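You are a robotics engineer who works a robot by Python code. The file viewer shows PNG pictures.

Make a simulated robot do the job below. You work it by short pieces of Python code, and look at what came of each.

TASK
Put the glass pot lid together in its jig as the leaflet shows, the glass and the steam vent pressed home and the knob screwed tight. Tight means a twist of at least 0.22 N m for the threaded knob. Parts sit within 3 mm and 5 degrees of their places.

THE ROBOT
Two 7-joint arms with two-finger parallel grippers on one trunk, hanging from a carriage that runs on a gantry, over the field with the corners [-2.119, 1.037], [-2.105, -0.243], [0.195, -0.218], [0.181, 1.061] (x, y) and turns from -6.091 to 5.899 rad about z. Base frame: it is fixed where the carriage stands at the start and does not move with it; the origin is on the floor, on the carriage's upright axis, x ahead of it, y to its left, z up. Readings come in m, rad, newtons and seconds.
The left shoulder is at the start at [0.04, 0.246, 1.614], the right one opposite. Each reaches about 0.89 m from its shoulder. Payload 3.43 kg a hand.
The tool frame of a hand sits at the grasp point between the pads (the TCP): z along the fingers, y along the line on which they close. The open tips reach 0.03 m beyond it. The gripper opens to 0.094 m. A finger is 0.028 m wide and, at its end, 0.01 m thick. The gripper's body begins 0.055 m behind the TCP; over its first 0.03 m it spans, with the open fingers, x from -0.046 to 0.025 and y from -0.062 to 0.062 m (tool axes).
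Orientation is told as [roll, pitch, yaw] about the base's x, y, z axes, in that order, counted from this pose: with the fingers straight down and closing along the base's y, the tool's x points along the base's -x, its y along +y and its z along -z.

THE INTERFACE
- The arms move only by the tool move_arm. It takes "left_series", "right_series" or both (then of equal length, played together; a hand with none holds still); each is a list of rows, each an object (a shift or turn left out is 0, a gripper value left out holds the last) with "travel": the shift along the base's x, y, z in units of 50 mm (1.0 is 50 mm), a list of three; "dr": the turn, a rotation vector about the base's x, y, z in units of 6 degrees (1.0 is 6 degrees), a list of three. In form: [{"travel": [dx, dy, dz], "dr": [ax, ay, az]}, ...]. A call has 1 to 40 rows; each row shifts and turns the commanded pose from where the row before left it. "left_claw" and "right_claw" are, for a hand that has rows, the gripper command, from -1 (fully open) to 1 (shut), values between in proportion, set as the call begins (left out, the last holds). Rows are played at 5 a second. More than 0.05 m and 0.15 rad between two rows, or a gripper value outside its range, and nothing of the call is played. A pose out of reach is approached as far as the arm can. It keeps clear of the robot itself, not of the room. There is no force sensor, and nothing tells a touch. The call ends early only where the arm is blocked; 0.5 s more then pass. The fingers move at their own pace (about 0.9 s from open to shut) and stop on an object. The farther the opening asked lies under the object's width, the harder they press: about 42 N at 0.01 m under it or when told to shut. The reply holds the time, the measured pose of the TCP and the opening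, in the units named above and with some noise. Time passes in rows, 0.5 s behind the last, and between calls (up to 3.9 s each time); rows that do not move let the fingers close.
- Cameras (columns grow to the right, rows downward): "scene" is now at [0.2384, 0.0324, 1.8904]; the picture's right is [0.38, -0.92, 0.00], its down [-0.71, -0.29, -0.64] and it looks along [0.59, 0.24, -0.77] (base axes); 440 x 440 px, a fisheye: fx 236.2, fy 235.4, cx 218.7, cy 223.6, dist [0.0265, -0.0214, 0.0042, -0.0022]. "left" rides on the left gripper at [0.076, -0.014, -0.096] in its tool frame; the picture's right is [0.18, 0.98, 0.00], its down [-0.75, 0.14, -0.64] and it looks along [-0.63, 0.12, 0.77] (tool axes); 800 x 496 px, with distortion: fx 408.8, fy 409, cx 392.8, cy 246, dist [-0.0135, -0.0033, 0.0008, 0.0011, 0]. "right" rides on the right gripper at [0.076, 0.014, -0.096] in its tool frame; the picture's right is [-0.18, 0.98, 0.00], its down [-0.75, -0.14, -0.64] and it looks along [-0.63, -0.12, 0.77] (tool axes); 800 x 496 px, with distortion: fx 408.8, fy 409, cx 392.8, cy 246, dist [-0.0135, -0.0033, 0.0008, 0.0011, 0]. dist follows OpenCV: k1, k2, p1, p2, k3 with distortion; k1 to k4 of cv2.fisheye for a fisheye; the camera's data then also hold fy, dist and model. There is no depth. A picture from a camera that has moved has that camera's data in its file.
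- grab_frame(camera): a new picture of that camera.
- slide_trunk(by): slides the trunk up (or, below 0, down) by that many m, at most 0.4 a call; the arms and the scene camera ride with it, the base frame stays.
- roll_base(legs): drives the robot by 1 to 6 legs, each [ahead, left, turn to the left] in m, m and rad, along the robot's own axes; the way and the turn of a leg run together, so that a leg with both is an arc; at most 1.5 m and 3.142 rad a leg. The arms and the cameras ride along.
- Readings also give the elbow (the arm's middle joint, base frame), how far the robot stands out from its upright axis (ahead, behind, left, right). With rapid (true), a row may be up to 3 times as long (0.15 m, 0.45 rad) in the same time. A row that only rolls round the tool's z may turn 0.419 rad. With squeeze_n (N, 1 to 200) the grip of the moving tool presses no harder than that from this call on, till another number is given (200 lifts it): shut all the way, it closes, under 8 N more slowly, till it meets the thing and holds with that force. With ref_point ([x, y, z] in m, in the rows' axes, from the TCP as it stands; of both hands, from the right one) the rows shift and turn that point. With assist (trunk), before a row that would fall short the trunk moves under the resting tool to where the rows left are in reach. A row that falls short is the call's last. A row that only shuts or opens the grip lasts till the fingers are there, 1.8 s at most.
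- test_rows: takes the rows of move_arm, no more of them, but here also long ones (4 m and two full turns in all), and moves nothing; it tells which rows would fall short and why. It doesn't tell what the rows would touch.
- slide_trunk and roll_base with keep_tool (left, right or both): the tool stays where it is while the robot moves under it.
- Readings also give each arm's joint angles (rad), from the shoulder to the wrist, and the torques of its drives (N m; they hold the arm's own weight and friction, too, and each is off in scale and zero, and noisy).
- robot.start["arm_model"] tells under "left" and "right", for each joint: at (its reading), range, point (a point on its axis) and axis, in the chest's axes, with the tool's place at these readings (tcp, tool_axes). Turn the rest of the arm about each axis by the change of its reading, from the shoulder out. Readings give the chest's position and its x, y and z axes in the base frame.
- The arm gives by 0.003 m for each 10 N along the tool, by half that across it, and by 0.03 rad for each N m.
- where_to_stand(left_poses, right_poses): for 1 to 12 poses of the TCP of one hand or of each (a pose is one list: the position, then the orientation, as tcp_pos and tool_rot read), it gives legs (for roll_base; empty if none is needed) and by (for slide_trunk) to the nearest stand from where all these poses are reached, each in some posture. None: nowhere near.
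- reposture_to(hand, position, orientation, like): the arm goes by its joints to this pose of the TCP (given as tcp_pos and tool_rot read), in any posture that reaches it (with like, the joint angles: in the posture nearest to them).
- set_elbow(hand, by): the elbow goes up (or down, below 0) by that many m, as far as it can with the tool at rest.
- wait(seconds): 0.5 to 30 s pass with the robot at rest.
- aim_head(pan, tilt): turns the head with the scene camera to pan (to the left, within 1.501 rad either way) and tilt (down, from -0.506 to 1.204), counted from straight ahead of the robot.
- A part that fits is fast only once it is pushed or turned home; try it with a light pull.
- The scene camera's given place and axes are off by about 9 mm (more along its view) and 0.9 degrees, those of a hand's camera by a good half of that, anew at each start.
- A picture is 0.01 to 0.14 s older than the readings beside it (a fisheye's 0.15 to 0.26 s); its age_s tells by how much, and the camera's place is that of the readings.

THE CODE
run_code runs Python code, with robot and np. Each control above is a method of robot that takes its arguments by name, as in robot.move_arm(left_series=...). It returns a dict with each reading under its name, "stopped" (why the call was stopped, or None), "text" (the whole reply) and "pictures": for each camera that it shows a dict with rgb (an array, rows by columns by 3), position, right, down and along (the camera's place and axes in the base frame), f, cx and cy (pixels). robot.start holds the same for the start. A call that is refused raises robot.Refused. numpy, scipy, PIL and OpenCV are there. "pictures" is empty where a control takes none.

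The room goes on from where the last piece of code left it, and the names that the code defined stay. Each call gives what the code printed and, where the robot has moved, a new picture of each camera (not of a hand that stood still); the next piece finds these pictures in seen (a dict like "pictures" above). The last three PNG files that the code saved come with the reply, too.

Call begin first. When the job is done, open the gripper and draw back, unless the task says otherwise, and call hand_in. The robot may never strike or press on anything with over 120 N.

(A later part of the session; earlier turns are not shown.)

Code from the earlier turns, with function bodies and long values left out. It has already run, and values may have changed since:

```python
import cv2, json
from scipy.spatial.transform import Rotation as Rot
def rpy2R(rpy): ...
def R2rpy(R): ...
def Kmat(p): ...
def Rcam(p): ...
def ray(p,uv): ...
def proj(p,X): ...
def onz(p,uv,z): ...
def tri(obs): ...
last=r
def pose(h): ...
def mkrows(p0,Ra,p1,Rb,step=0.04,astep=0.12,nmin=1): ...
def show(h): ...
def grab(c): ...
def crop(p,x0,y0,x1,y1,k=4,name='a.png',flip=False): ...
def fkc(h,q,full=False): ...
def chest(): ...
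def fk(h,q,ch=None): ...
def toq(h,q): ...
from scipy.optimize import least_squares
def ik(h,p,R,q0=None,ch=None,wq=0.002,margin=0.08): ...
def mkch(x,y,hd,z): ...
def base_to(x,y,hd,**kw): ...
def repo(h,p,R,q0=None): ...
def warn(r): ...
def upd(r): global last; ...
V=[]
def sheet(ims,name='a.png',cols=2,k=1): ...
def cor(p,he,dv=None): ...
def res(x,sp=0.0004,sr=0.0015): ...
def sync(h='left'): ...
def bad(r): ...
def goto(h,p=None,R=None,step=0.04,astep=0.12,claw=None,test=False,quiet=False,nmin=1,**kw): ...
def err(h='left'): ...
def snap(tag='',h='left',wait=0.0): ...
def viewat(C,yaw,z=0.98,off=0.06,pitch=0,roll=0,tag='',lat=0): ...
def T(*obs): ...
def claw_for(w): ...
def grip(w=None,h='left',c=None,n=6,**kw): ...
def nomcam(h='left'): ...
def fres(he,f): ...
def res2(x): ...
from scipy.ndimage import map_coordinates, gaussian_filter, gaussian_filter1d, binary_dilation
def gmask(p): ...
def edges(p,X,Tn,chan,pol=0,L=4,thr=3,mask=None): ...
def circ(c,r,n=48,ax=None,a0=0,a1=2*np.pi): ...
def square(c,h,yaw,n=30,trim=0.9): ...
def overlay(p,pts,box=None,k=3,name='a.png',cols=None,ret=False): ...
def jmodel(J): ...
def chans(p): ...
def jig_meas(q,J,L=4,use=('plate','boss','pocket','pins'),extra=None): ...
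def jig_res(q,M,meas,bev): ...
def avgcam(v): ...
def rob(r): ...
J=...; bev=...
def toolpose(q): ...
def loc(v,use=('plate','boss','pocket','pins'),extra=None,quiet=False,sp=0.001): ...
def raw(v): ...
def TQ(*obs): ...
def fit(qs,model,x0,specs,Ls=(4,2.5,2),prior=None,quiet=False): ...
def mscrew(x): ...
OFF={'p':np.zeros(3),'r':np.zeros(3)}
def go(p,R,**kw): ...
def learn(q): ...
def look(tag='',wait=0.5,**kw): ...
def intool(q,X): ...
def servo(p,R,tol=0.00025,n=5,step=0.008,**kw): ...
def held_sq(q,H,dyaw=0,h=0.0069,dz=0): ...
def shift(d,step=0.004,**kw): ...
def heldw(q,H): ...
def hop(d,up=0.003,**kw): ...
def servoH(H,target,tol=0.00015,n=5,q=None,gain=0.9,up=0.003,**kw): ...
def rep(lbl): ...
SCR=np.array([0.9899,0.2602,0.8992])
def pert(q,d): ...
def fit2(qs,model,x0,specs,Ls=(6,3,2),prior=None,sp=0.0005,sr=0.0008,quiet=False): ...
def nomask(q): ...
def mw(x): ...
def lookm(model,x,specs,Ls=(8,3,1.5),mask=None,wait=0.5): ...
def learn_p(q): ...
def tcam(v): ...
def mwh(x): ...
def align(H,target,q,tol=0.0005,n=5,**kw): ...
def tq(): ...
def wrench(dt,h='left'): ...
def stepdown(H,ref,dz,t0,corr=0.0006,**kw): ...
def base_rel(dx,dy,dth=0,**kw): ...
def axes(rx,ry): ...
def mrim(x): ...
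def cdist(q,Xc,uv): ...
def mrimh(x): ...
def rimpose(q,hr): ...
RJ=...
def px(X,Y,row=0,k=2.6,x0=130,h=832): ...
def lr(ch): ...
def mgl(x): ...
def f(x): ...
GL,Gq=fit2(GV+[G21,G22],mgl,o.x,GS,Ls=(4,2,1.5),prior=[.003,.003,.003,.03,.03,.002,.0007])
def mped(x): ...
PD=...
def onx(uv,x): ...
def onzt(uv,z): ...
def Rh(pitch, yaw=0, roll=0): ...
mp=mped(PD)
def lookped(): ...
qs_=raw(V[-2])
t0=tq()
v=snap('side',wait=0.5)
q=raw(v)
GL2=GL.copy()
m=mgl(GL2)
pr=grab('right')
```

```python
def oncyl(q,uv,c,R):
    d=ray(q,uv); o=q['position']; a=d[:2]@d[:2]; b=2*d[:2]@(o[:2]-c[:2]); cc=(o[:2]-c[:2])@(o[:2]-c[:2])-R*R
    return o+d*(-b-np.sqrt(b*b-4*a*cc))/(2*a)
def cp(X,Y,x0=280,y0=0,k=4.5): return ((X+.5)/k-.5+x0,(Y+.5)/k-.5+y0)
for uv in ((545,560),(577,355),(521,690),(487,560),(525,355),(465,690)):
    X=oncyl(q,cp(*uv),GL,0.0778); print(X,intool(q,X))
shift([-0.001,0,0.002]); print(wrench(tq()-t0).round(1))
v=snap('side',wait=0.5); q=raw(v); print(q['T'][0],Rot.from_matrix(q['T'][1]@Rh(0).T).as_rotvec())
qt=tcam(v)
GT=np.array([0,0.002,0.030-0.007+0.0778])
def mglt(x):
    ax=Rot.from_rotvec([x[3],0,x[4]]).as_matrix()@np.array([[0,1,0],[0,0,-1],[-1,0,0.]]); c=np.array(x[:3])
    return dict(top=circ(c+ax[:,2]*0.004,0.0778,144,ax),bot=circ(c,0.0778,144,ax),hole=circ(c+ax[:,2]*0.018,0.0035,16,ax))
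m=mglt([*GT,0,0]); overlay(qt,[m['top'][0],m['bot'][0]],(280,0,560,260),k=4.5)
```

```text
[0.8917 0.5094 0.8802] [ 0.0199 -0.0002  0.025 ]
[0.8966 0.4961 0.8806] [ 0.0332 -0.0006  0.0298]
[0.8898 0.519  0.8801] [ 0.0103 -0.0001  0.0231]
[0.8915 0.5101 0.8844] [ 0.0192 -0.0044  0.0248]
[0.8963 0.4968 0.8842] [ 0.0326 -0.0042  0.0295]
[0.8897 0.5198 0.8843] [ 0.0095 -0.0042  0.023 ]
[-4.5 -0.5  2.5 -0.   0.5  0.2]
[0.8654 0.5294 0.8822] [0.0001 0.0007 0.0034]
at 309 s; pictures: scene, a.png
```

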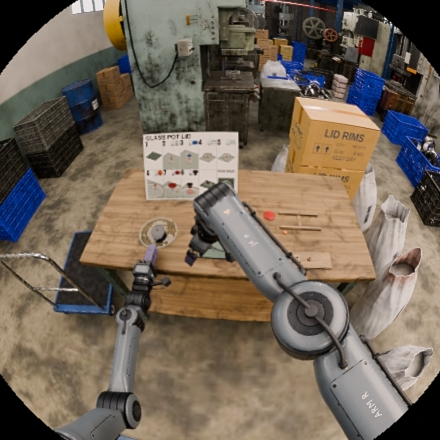

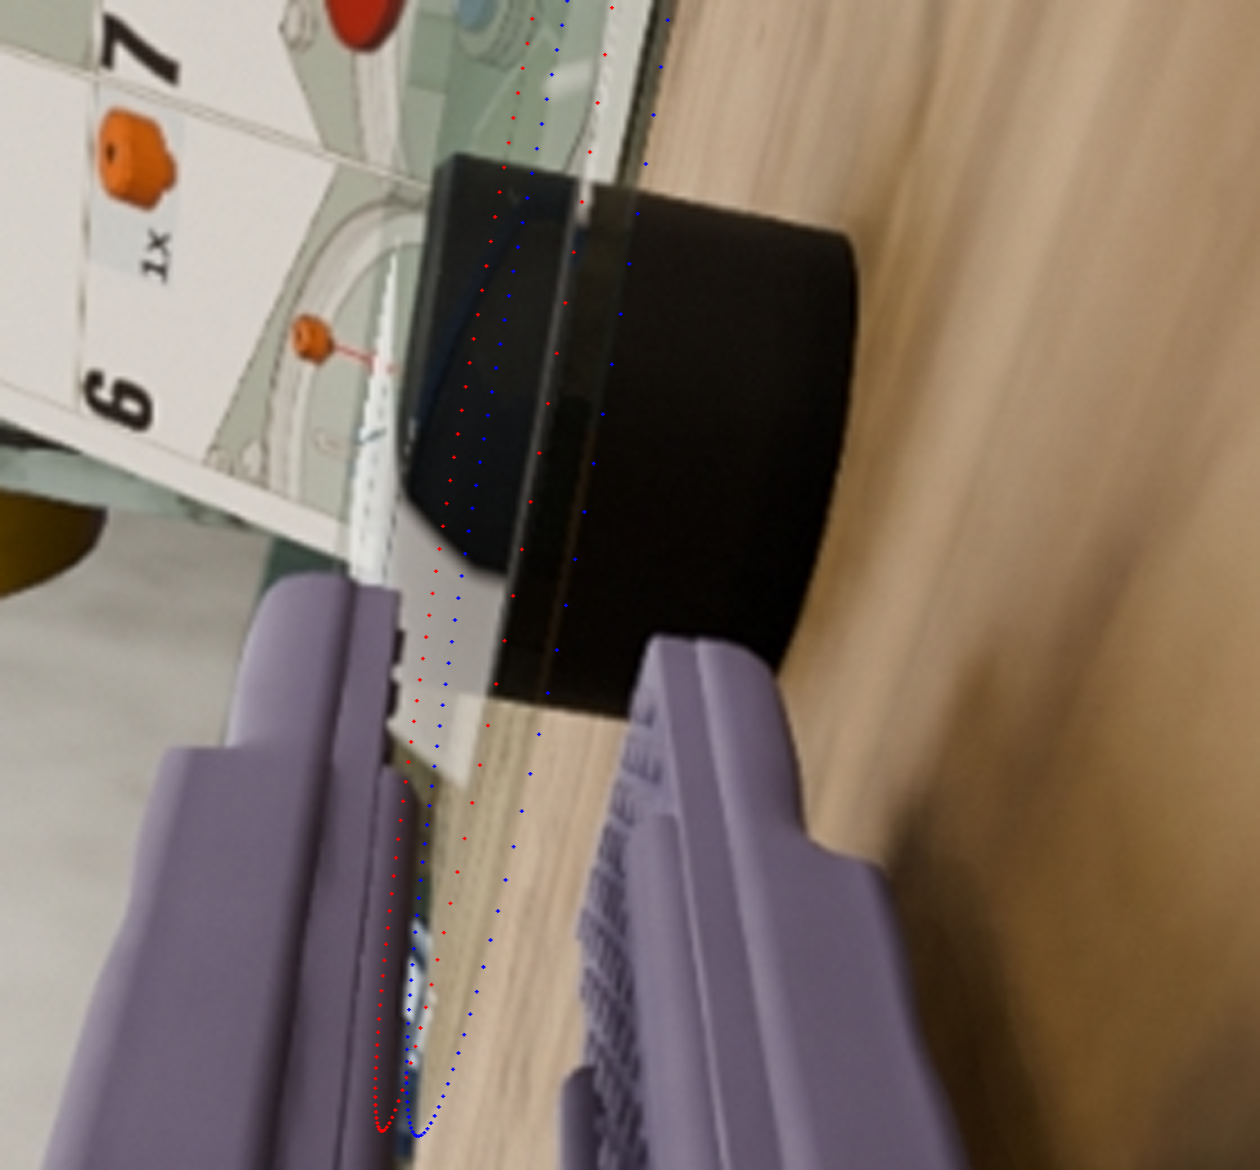

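```python
grip(0.008,n=4); grip(c=1,n=6)
v0=snap('g0',wait=0.3)
shift([0,0,0.004],step=0.002); v1=snap('g1',wait=0.5); print(last['left_grip_width'],wrench(tq()-t0).round(1))
shift([0,0,0.006],step=0.002); v2=snap('g2',wait=0.8); print(last['left_grip_width'],wrench(tq()-t0).round(1))
sheet([overlay(tcam(v),[m['top'][0],m['bot'][0]],(330,0,480,260),k=3.6,ret=True) for v in (v0,v1,v2)],cols=3)
pr=grab('right'); crop(pr,310,170,560,310,k=6,name='b.png',flip=True)
```

```text
width 0.0086
width 0.0035
Traceback (most recent call last):
  File "code66", line 3, in <module>
    v0=snap('g0',wait=0.3)
  File "code21", line 26, in snap
    if wait: upd(robot.wait(seconds=wait))
                 ~~~~~~~~~~^^^^^^^^^^^^^^
Refused: 0.3 is not a number from 0.5 to 30
at 312 s; pictures: scene, left
```

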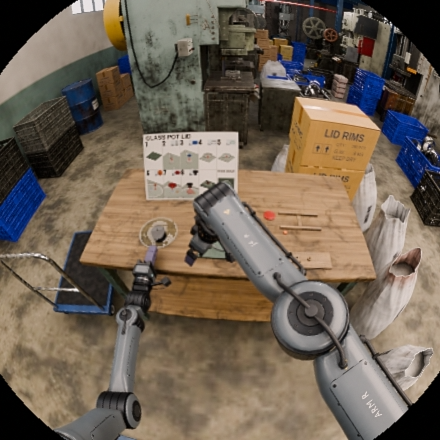

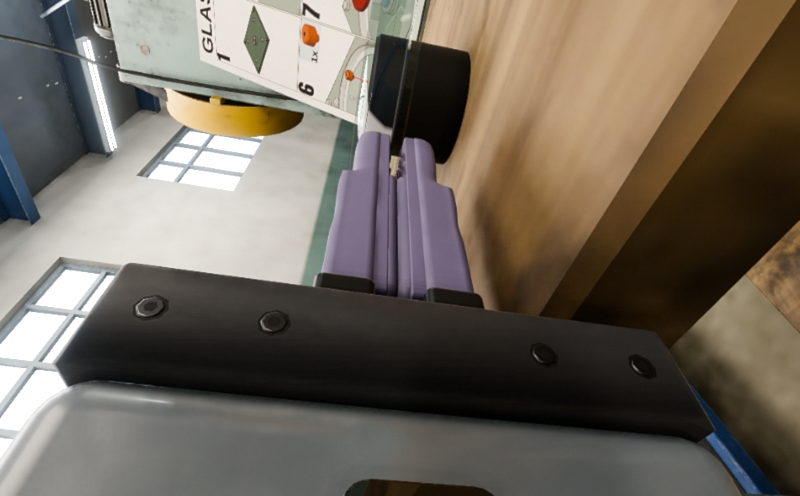

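```python
v0=snap('g0',wait=0.5)
shift([0,0,0.004],step=0.002); v1=snap('g1',wait=0.5); print(last['left_grip_width'],wrench(tq()-t0).round(1))
shift([0,0,0.006],step=0.002); v2=snap('g2',wait=0.8); print(last['left_grip_width'],wrench(tq()-t0).round(1))
sheet([overlay(tcam(v),[m['top'][0],m['bot'][0]],(330,0,480,260),k=3.6,ret=True) for v in (v0,v1,v2)],cols=3)
pr=grab('right'); crop(pr,310,170,560,310,k=6,name='b.png',flip=True)
```

```text
0.0035 [-5.1 -0.5 -0.2 -0.   0.5  0.2]
0.0035 [-4.1 -0.6 -0.4 -0.   0.5  0.2]
at 315 s; pictures: scene, left, a.png, b.png
```

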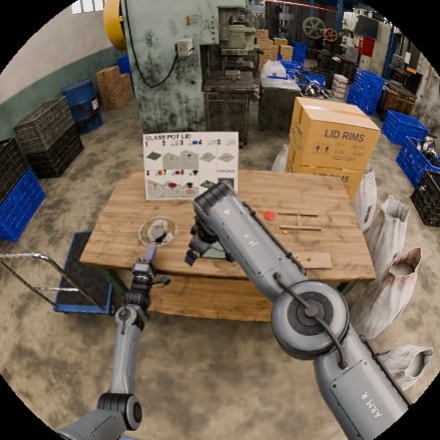

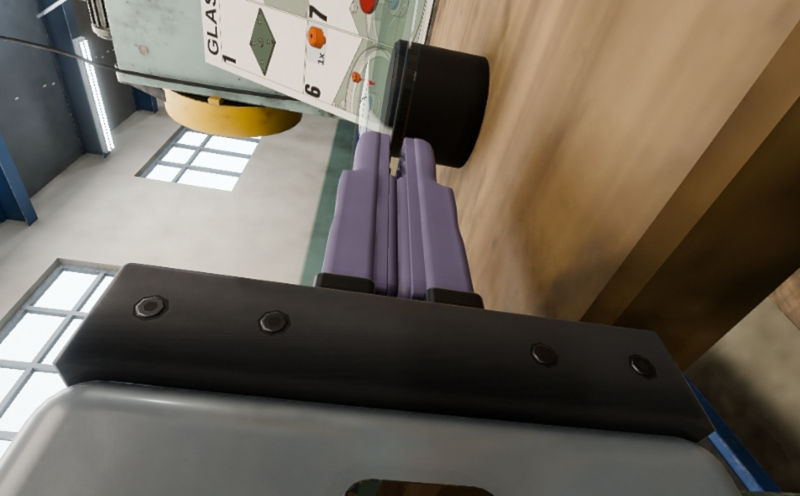

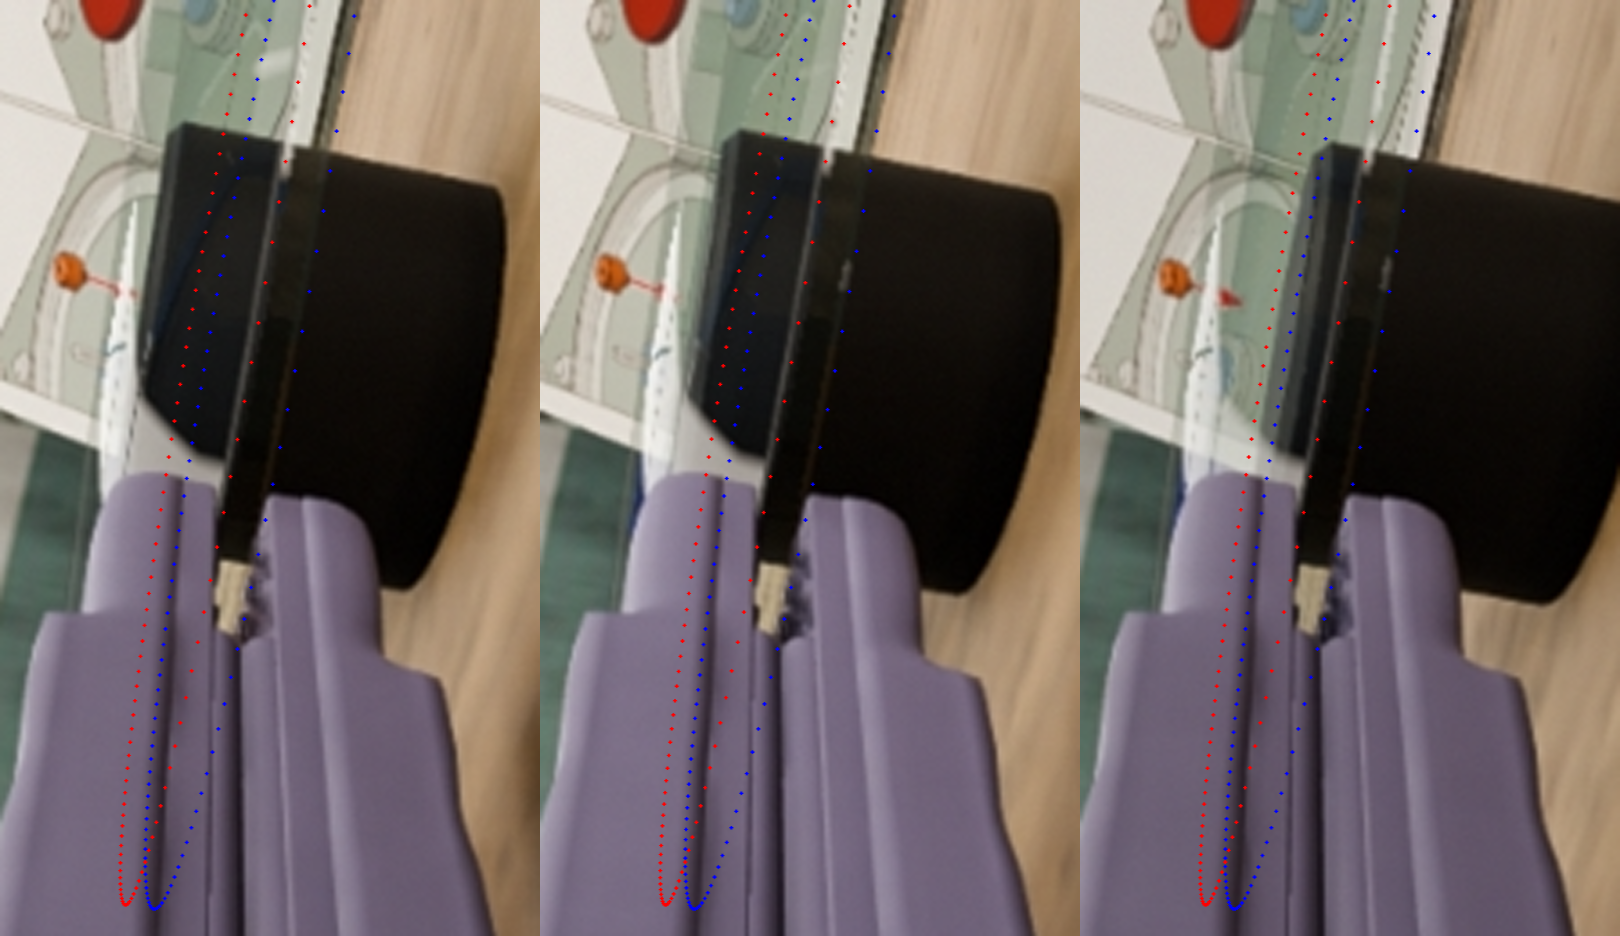

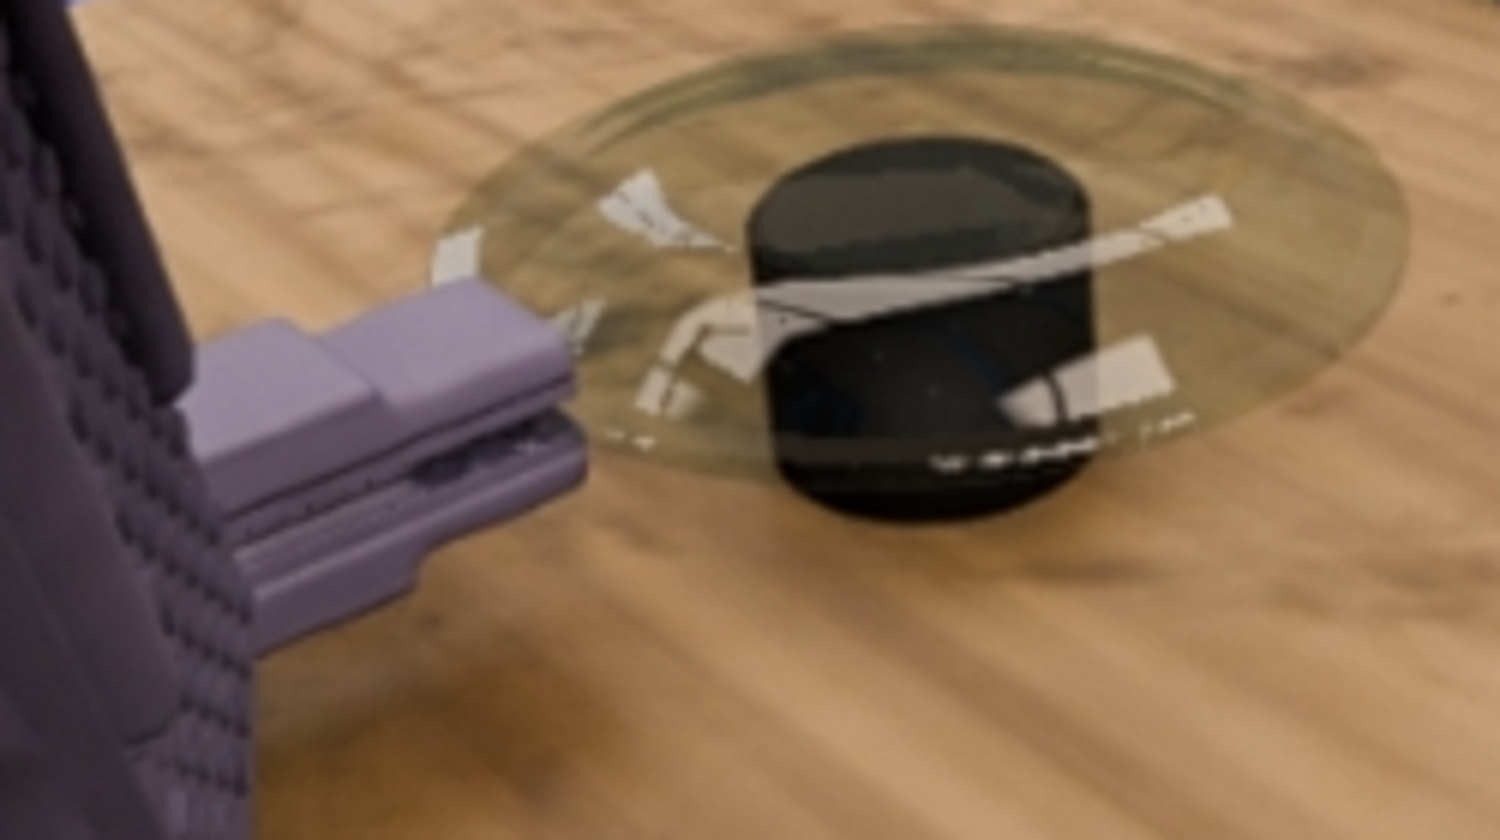

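```python
shift([-0.002,0,0.035],step=0.004)
Ro=rpy2R([0,-0.35,1.1])
print(ik('right',[0.91,0.09,0.98],Ro))
goto('right',[0.88,0.08,1.0],Ro,step=0.03)
goto('right',[0.91,0.09,0.975],Ro,step=0.03)
show('right')
def gmaskR(p):
    im=gaussian_filter(p['rgb'].astype(float),(1,1,0))
    m=(im[...,2]>im[...,1]+3)&(im[...,0]>im[...,1]+0)&(im[...,2]>im[...,0]-2)&(im.sum(2)<520)
    m=cv2.morphologyEx(m.astype(np.uint8),cv2.MORPH_OPEN,np.ones((5,5),np.uint8))
    cv2.fillPoly(m,[np.array([(0,495),(70,470),(95,390),(115,345),(165,345),(170,360),(615,315),(615,295),(680,285),(710,340),(730,495)],np.int32)],1)
    return binary_dilation(m>0,iterations=4)
gmaskL=gmask
def gmask(p): return gmaskR(p) if p.get('hand')=='right' else gmaskL(p)
DR=np.zeros(6)
def locR(Ls=(4,2.5,1.5),extra=None,use=('plate','boss','pins'),quiet=False):
    global DR
    a=grab('right'); a['hand']='right'; d=DR.copy(); M=jmodel(J)
    for L in Ls:
        ms=jig_meas(cor(a,np.zeros(6),d),J,L,use,extra)
        o=least_squares(lambda d:np.r_[0.5*rob(jig_res(cor(a,np.zeros(6),d),M,ms,bev)),d[:3]/0.006,d[3:]/0.01],d,x_scale=0.001); d=o.x
    DR=d
    if not quiet: print('locR',(d*1000).round(1),[len(m[1]) for m in ms],'rms %.2f'%np.sqrt(np.mean(o.fun**2)),'sd',(np.sqrt(np.diag(np.linalg.inv(o.jac.T@o.jac)))*1000).round(2))
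    return cor(a,np.zeros(6),d)
upd(robot.wait(seconds=0.5))
qr=locR(Ls=(14,10,6,3,2)); M=jmodel(J); mr=mrim(RJ)
overlay(qr,[M['plate'][0],M['pins'][0],M['boss'][0],mr['top'][0],circ(SCR,0.0019,10)[0]],(200,50,700,370),k=3.2)
```

```text
(array([ 1.5072, -0.0472, -2.2866,  0.3046, -0.8256,  0.8134,  1.2285]), np.float64(0.00010619349302805182))
right cmd [0.88 0.08 1.  ] [ 0.   -0.35  1.1 ] | read-cmd mm [-0.6 -1.1  0.4] mrad [-1. -4.  3.] w 0.0941 q [1.518, 0.202, -1.723, 0.656, -1.136, 0.3, 0.979]
right cmd [0.91  0.09  0.975] [ 0.   -0.35  1.1 ] | read-cmd mm [ 0.2 -0.3  1. ] mrad [-1.  5.  2.] w 0.0941 q [1.491, -0.065, -2.314, 0.267, -0.815, 0.843, 1.234]
right pos [0.9102, 0.0897, 0.976] rot [0.004, -0.347, 1.101] w 0.0941 
   q [1.491, -0.065, -2.314, 0.267, -0.815, 0.843, 1.234] tq [28.03, -0.04, 2.11, -5.76, 0.56, 0.06, -0.05] elbow [0.5594, 0.0113, 1.2633]
locR [-6.8 -7.8  2.5 -1.7 -6.   9.6] [62, 43, 26, 33] rms 0.33 sd [0.49 0.47 0.9  1.47 1.83 1.71]
at 322 s; pictures: scene, right, left, a.png
```

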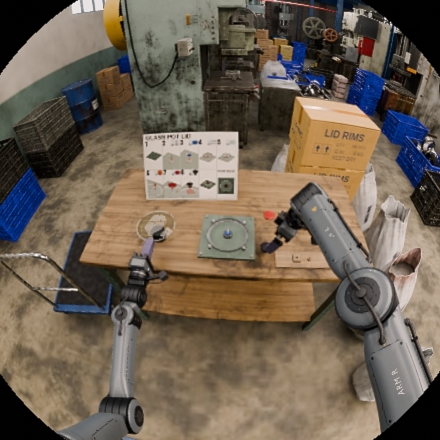

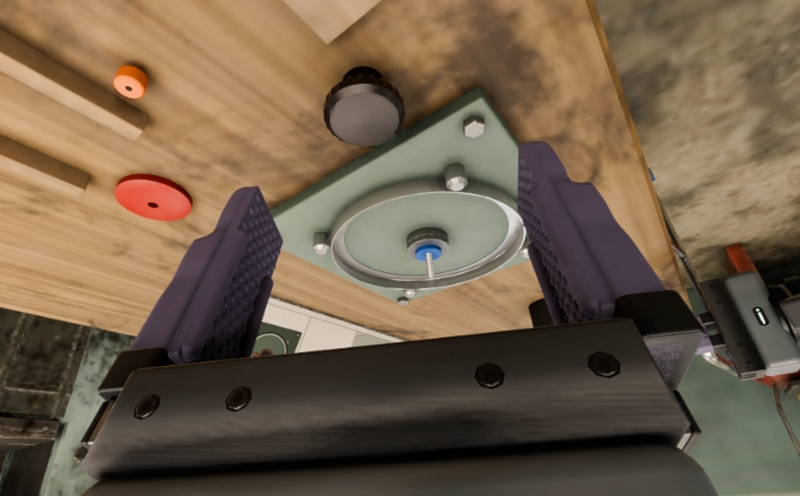

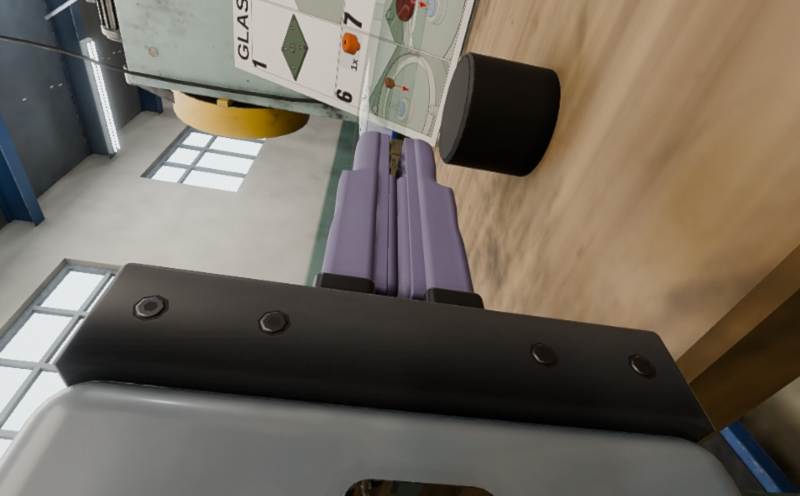

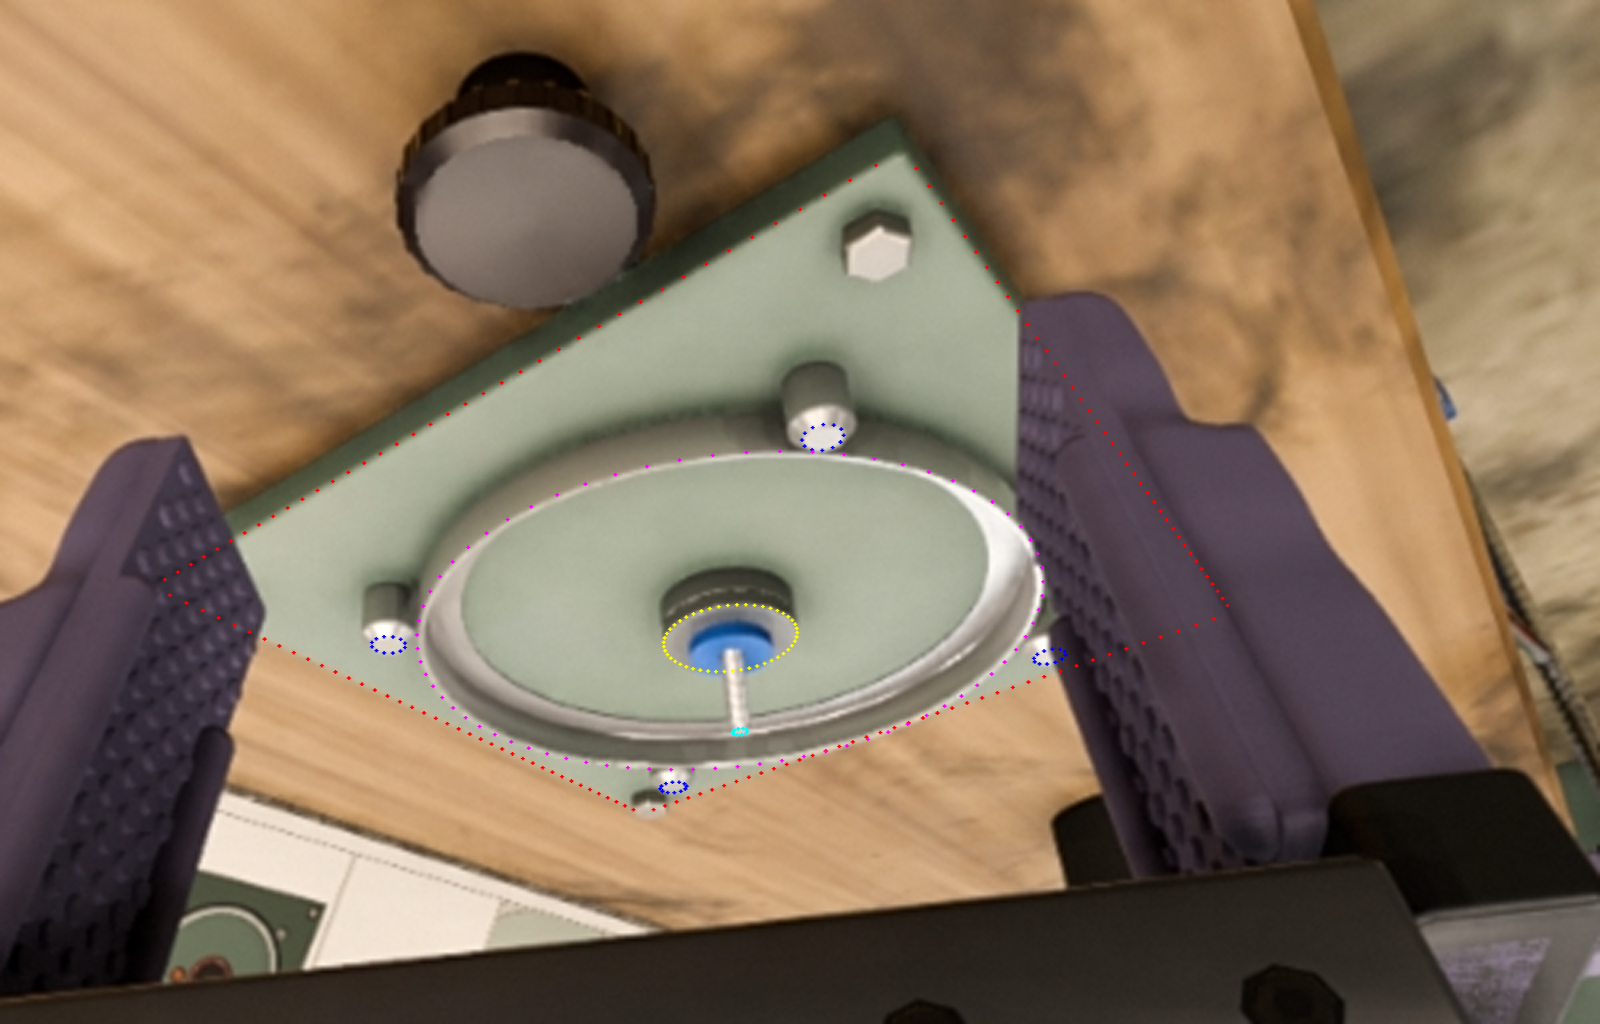

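```python
goto('right',[0.905,0.105,0.98],rpy2R([0,-0.35,1.25]),step=0.03)
GT=np.array([0.0,0.0018,0.1012]); HG=GT+[0,-0.016,0]
TH=np.radians(10); Rg=Rh(TH,0.006)
go(np.array([SCR[0],SCR[1],0.945])-Rh(0,0.006)@HG,Rh(0,0.006),step=0.012)
go(np.array([SCR[0],SCR[1],0.925])-Rg@HG,Rg,step=0.006,astep=0.02)
q=look(use=('plate','boss','pins'),sp=0.0007); print('hole mid',heldw(q,HG))
qr=locR(Ls=(6,4,2))
def gworld(q,x=None):
    t,R=q['T']; m=mglt([*GT,0,0] if x is None else x); return {k:m[k][0]@R.T+t for k in m}
g=gworld(q)
overlay(qr,[g['top'][::2],g['bot'][::2],g['hole'][::2],circ(SCR,0.0019,10)[0]],(250,130,600,350),k=4.5,name='b.png')
overlay(q,[g['top'][::2],g['bot'][::2],g['hole'][::2],circ(SCR,0.0019,10)[0],M['plate'][0],M['boss'][0],M['pins'][0]],(300,0,650,300),k=4)
```

```text
right cmd [0.905 0.105 0.98 ] [ 0.   -0.35  1.25] | read-cmd mm [0.6 0.3 1.9] mrad [-2.  3.  1.] w 0.0941 q [1.513, -0.075, -2.4, 0.305, -0.735, 0.932, 1.211]
left cmd [0.8899 0.2586 0.9302] [-1.5758  0.      1.5748] | read-cmd mm [-1.9  3.8  0.1] mrad [ 0.  5. -1.] w 0.0035 q [0.375, -0.195, -0.4, 1.004, 0.461, 0.145, 1.614]
left cmd [0.889  0.2586 0.928 ] [-1.4013  0.      1.5748] | read-cmd mm [-2.2  2.1  0.6] mrad [-1.  4. -1.] w 0.0035 q [0.372, -0.169, -0.438, 1.107, 0.475, -0.126, 1.609]
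loc d [-1.2 -0.3 -0.3  0.5  0.5 -0.8] n [2, 20, 23, 0] rms 0.42 TCP [0.8863 0.2599 0.9278] [-1.3976  0.0016  1.5724]
hole mid [0.9884 0.26   0.9244]
locR [-5.5 -7.6  1.9 -1.8 -9.9  8.2] [48, 66, 33, 18] rms 0.37 sd [0.52 0.41 0.86 1.62 1.84 1.56]
at 332 s; pictures: scene, right, left, b.png, a.png
```

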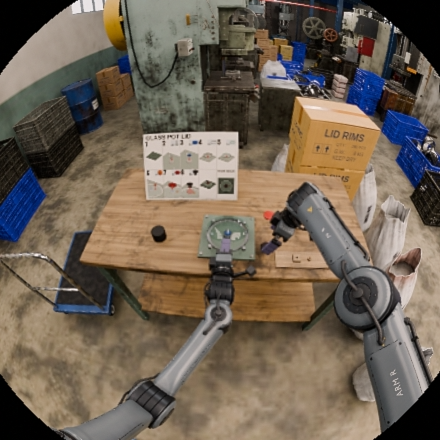

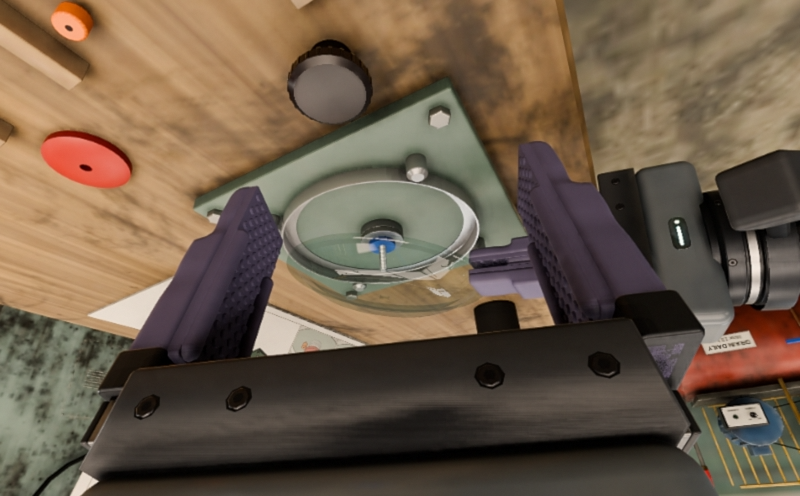

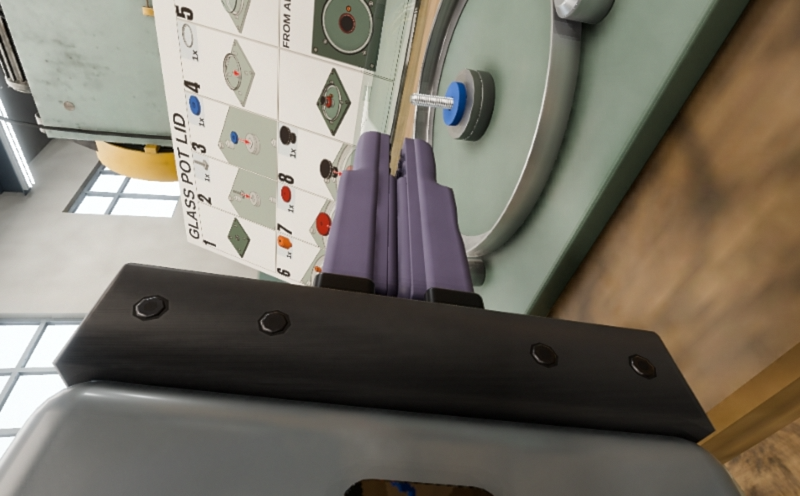

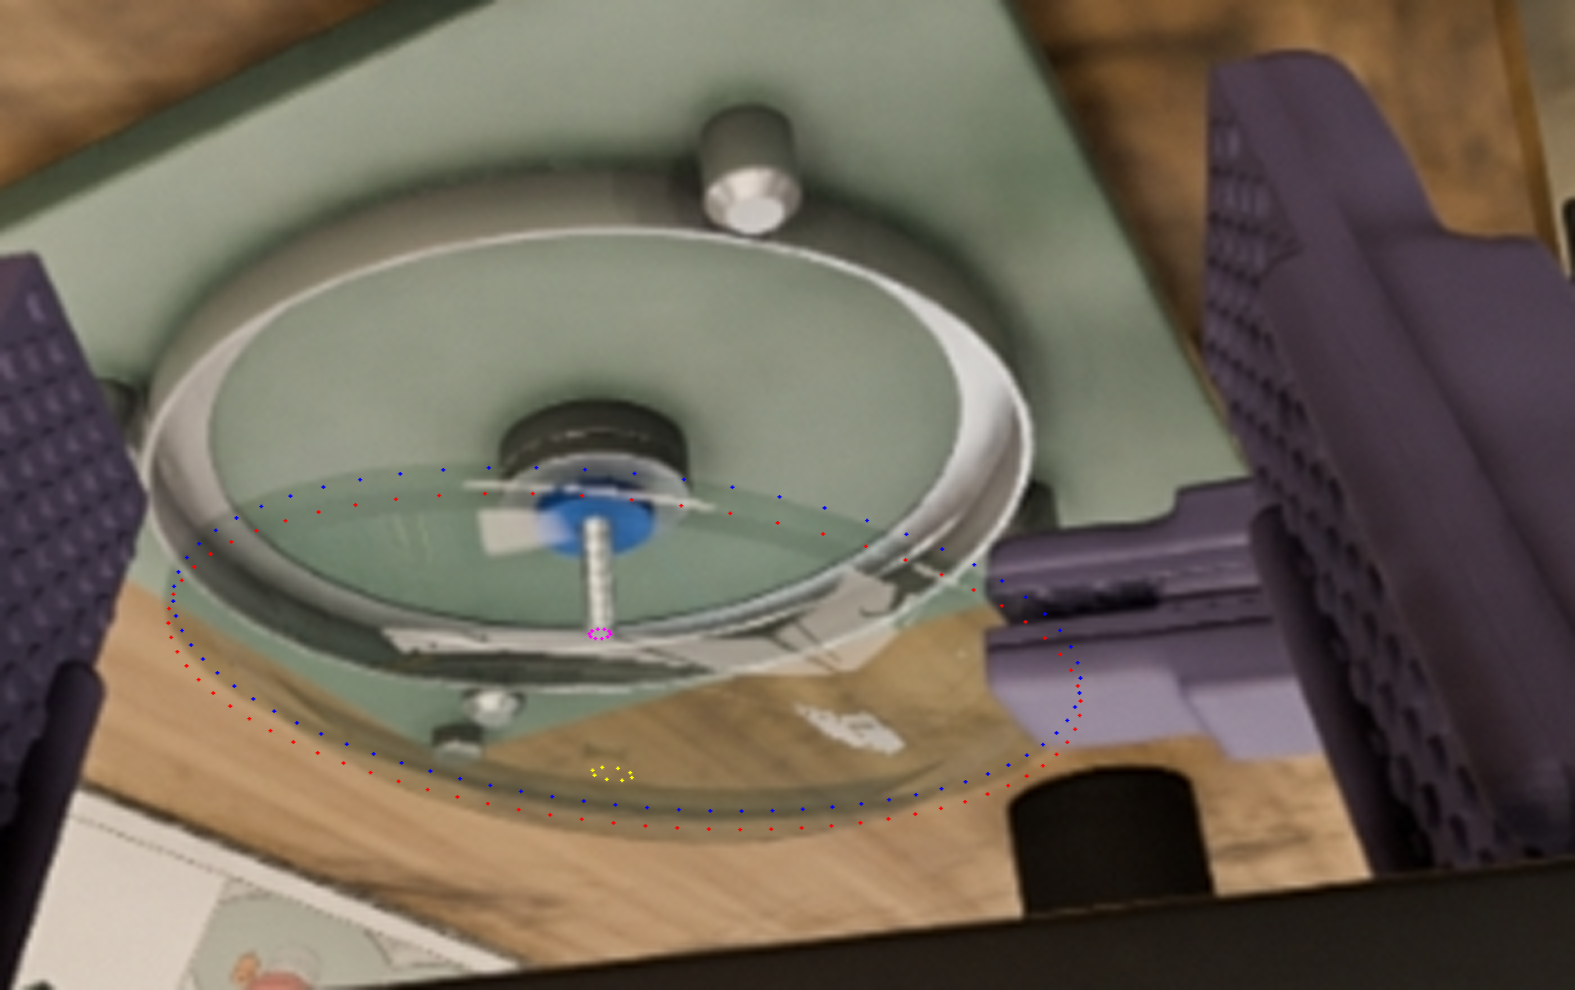

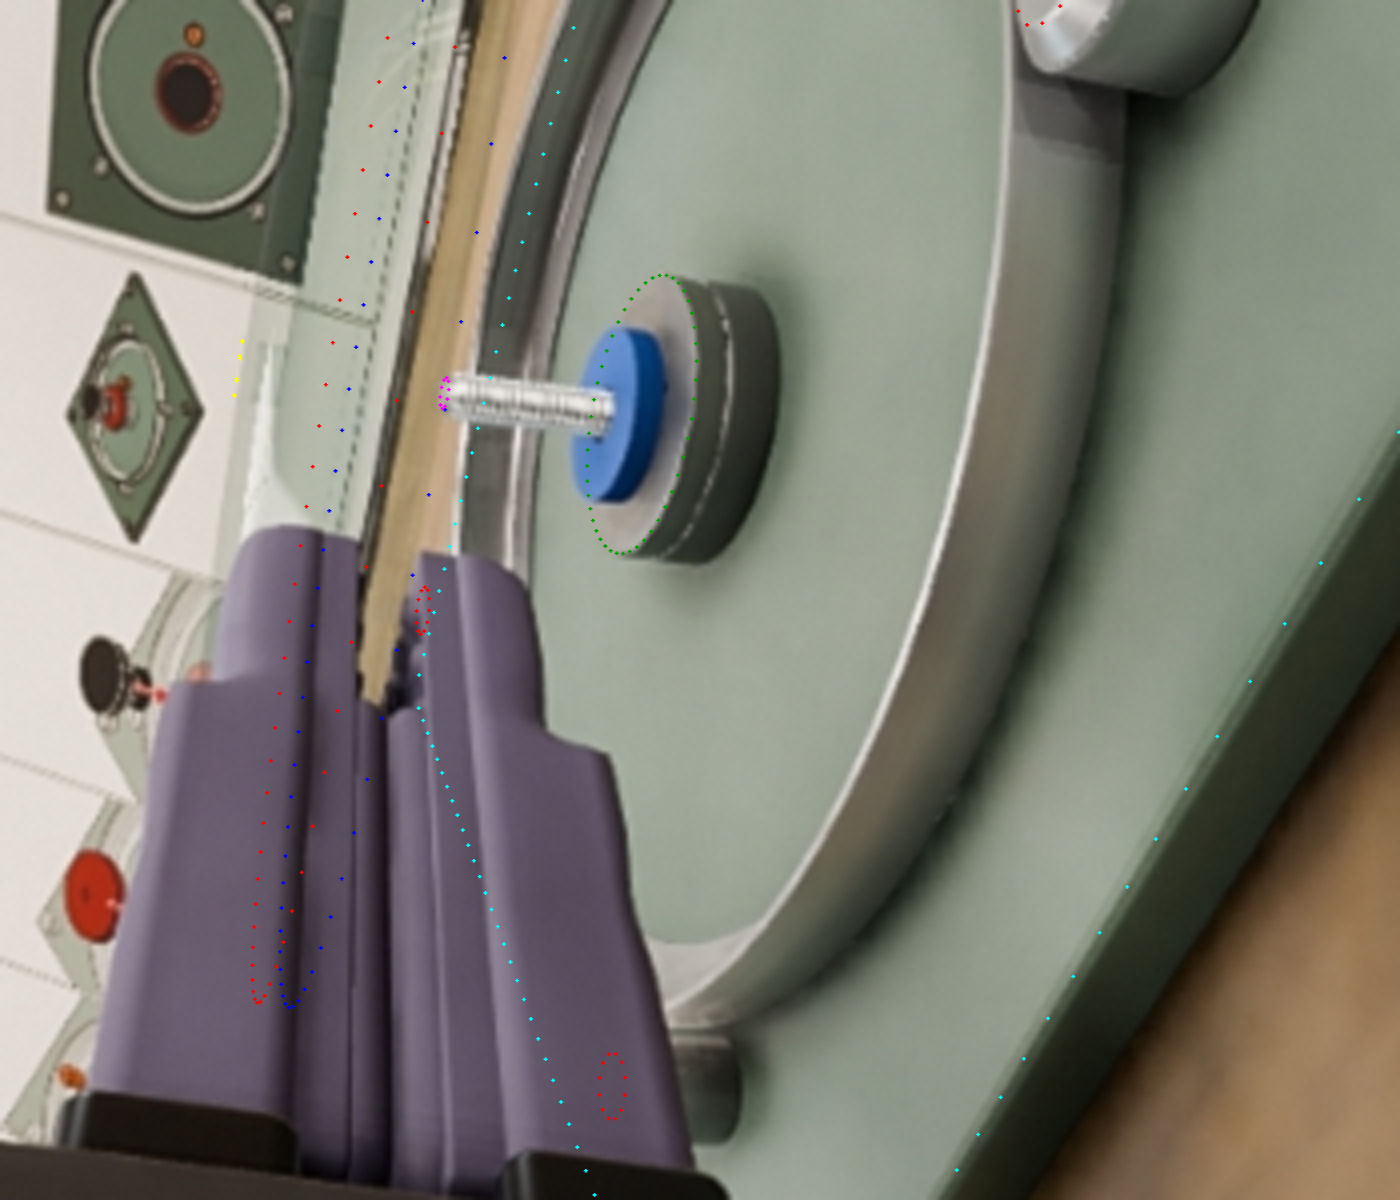

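```python
def Ic(ch): return ch['I']
def rim_meas(q,L):
    # bright top lip of the rim: ridge detection
    X,Tn=circ([RJ[0],RJ[1],RJ[2]+RJ[6]],0.0803,120); ch=chans(q)['I']; g=gaussian_filter(ch,0.7)-gaussian_filter(ch,2.5); mk=gmask(q)
    u=proj(q,X); un=proj(q,X+1e-4*Tn[0])-u; t=un/np.linalg.norm(un,axis=1)[:,None]; n=np.c_[t[:,1],-t[:,0]]; ss=np.arange(-L,L+.01,.2); out=[]
    for i in range(len(X)):
        c=u[i]+ss[:,None]*n[i]
        if c.min()<3 or c[:,0].max()>795 or c[:,1].max()>490 or mk[c[:,1].astype(int),c[:,0].astype(int)].any(): continue
        pr=map_coordinates(g,c.T[::-1],order=3); j=np.argmax(pr)
        if pr[j]>12 and 0<j<len(ss)-1: out.append((i,*c[j],*n[i]))
    o=np.array(out).reshape(-1,5); return X[o[:,0].astype(int)],o[:,1:3],o[:,3:]
def joint(v,qr0,g0,pr=(0.001,0.0005,0.001,0.02,0.01),quiet=False,glass=True):
    a=raw(v); M=jmodel(J); x=np.r_[np.zeros(12),g0]
    for L in (4,2.5,1.8):
        ql=pert(a,x[:6]); qq=cor(qr0,np.zeros(6),x[6:12])
        msl=jig_meas(ql,J,L,('plate','boss','pins')); msr=jig_meas(qq,J,min(L,2.5),('plate','boss','pins')); rl=rim_meas(ql,L); rr=rim_meas(qq,2)
        t,R=ql['T']; m=mglt(x[12:]); gm=[]
        for j,qx in enumerate((ql,qq)):
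            ch=chans(qx); mk=gmask(qx)
            for k,sel in (('bot',lambda c:c>0.12),('top',lambda c:(c<0.12)&(c>-0.5))):
                if j==0 and k=='top': continue
                X=m[k][0]@R.T+t; Tn=(m[k][1][0]@R.T,m[k][1][1]@R.T)
                dv_=qx['position']-X; dv_/=np.linalg.norm(dv_,axis=1)[:,None]; c=(dv_*Tn[1]).sum(1)
                i,u,n=edges(qx,X,Tn,lr(ch)-0.15*ch['I'],-1,L,1.5,mk); kk=sel(c)[i]; gm.append((j,k,i[kk],u[kk],n[kk]))
        def f(x):
            ql=pert(a,x[:6]); qq=cor(qr0,np.zeros(6),x[6:12]); t,R=ql['T']; m=mglt(x[12:])
            r=[0.5*rob(jig_res(ql,M,msl,bev)),0.5*rob(jig_res(qq,M,msr,bev))]
            for qx,(X,u,n) in ((ql,rl),(qq,rr)):
                if len(X): r.append(0.4*rob(((proj(qx,X).reshape(-1,2)-u)*n).sum(1)/0.4))
            for j,k,i,u,n in gm:
                if len(i): r.append(0.6*rob(((proj((ql,qq)[j],m[k][0][i]@R.T+t).reshape(-1,2)-u)*n).sum(1)/0.4))
            return np.concatenate(r+[x[:3]/0.0007,x[3:6]/0.001,x[6:9]/0.002,x[9:12]/0.004,(x[12:]-g0)/np.array(pr)])
        o=least_squares(f,x,x_scale=0.001,max_nfev=20); x=o.x
    ql=pert(a,x[:6]); qq=cor(qr0,np.zeros(6),x[6:12])
    if not quiet: print('dl',(x[:6]*1000).round(1),'dr',(x[6:12]*1000).round(1),'g',x[12:],'n',[len(g[2]) for g in gm],len(rl[0]),len(rr[0]))
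    return ql,qq,x[12:]
def gpts(ql,gx):
    t,R=ql['T']; ax=Rot.from_rotvec([gx[3],0,gx[4]]).as_matrix()@np.array([[0,1,0],[0,0,-1],[-1,0,0.]]); n=R@ax[:,2]; c=t+R@gx[:3]
    fw=np.array([1.,0,0]); fw-=n*(n@fw); fw/=np.linalg.norm(fw)
    return dict(c=c,n=n,hole=c+0.016*n,far=c+0.0778*fw,near=c-0.0778*fw)
ql,qq,gx=joint(V[-1],qr,np.array([*GT,-0.015,0]))
print(gpts(ql,gx))
def showg(ql,qq,gx):
    g=gworld(ql,gx); t,R=ql['T']; w=last['left_grip_width']/2+0.0009
    fc=np.array([[sx*0.0133,sy*w,0.03] for sx in(-1,1) for sy in(-1,1)])@R.T+t
    overlay(qq,[g['top'][::2],g['bot'][::2],g['hole'][::2],circ(SCR,0.0019,10)[0],fc],(260,140,540,330),k=5.5,name='b.png')
    overlay(ql,[g['top'][::2],g['bot'][::2],g['hole'][::2],circ(SCR,0.0019,10)[0],M['plate'][0],M['boss'][0]],(300,0,650,300),k=3.6)
showg(ql,qq,gx)
```

```text
dl [-0.9 -0.4 -0.5  0.3  0.3 -0.3] dr [-0.3  0.  -0.8  1.3 -1.6 -0.1] g [-0.0001  0.0031  0.1017 -0.0209  0.0015] n [11, 40, 15] 46 99
{'c': array([0.9861, 0.2601, 0.907 ]), 'n': array([0.1927, 0.0007, 0.9813]), 'hole': array([0.9892, 0.2601, 0.9227]), 'far': array([1.0625, 0.2601, 0.892 ]), 'near': array([0.9098, 0.2601, 0.922 ])}
at 332 s; pictures: b.png, a.png
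```

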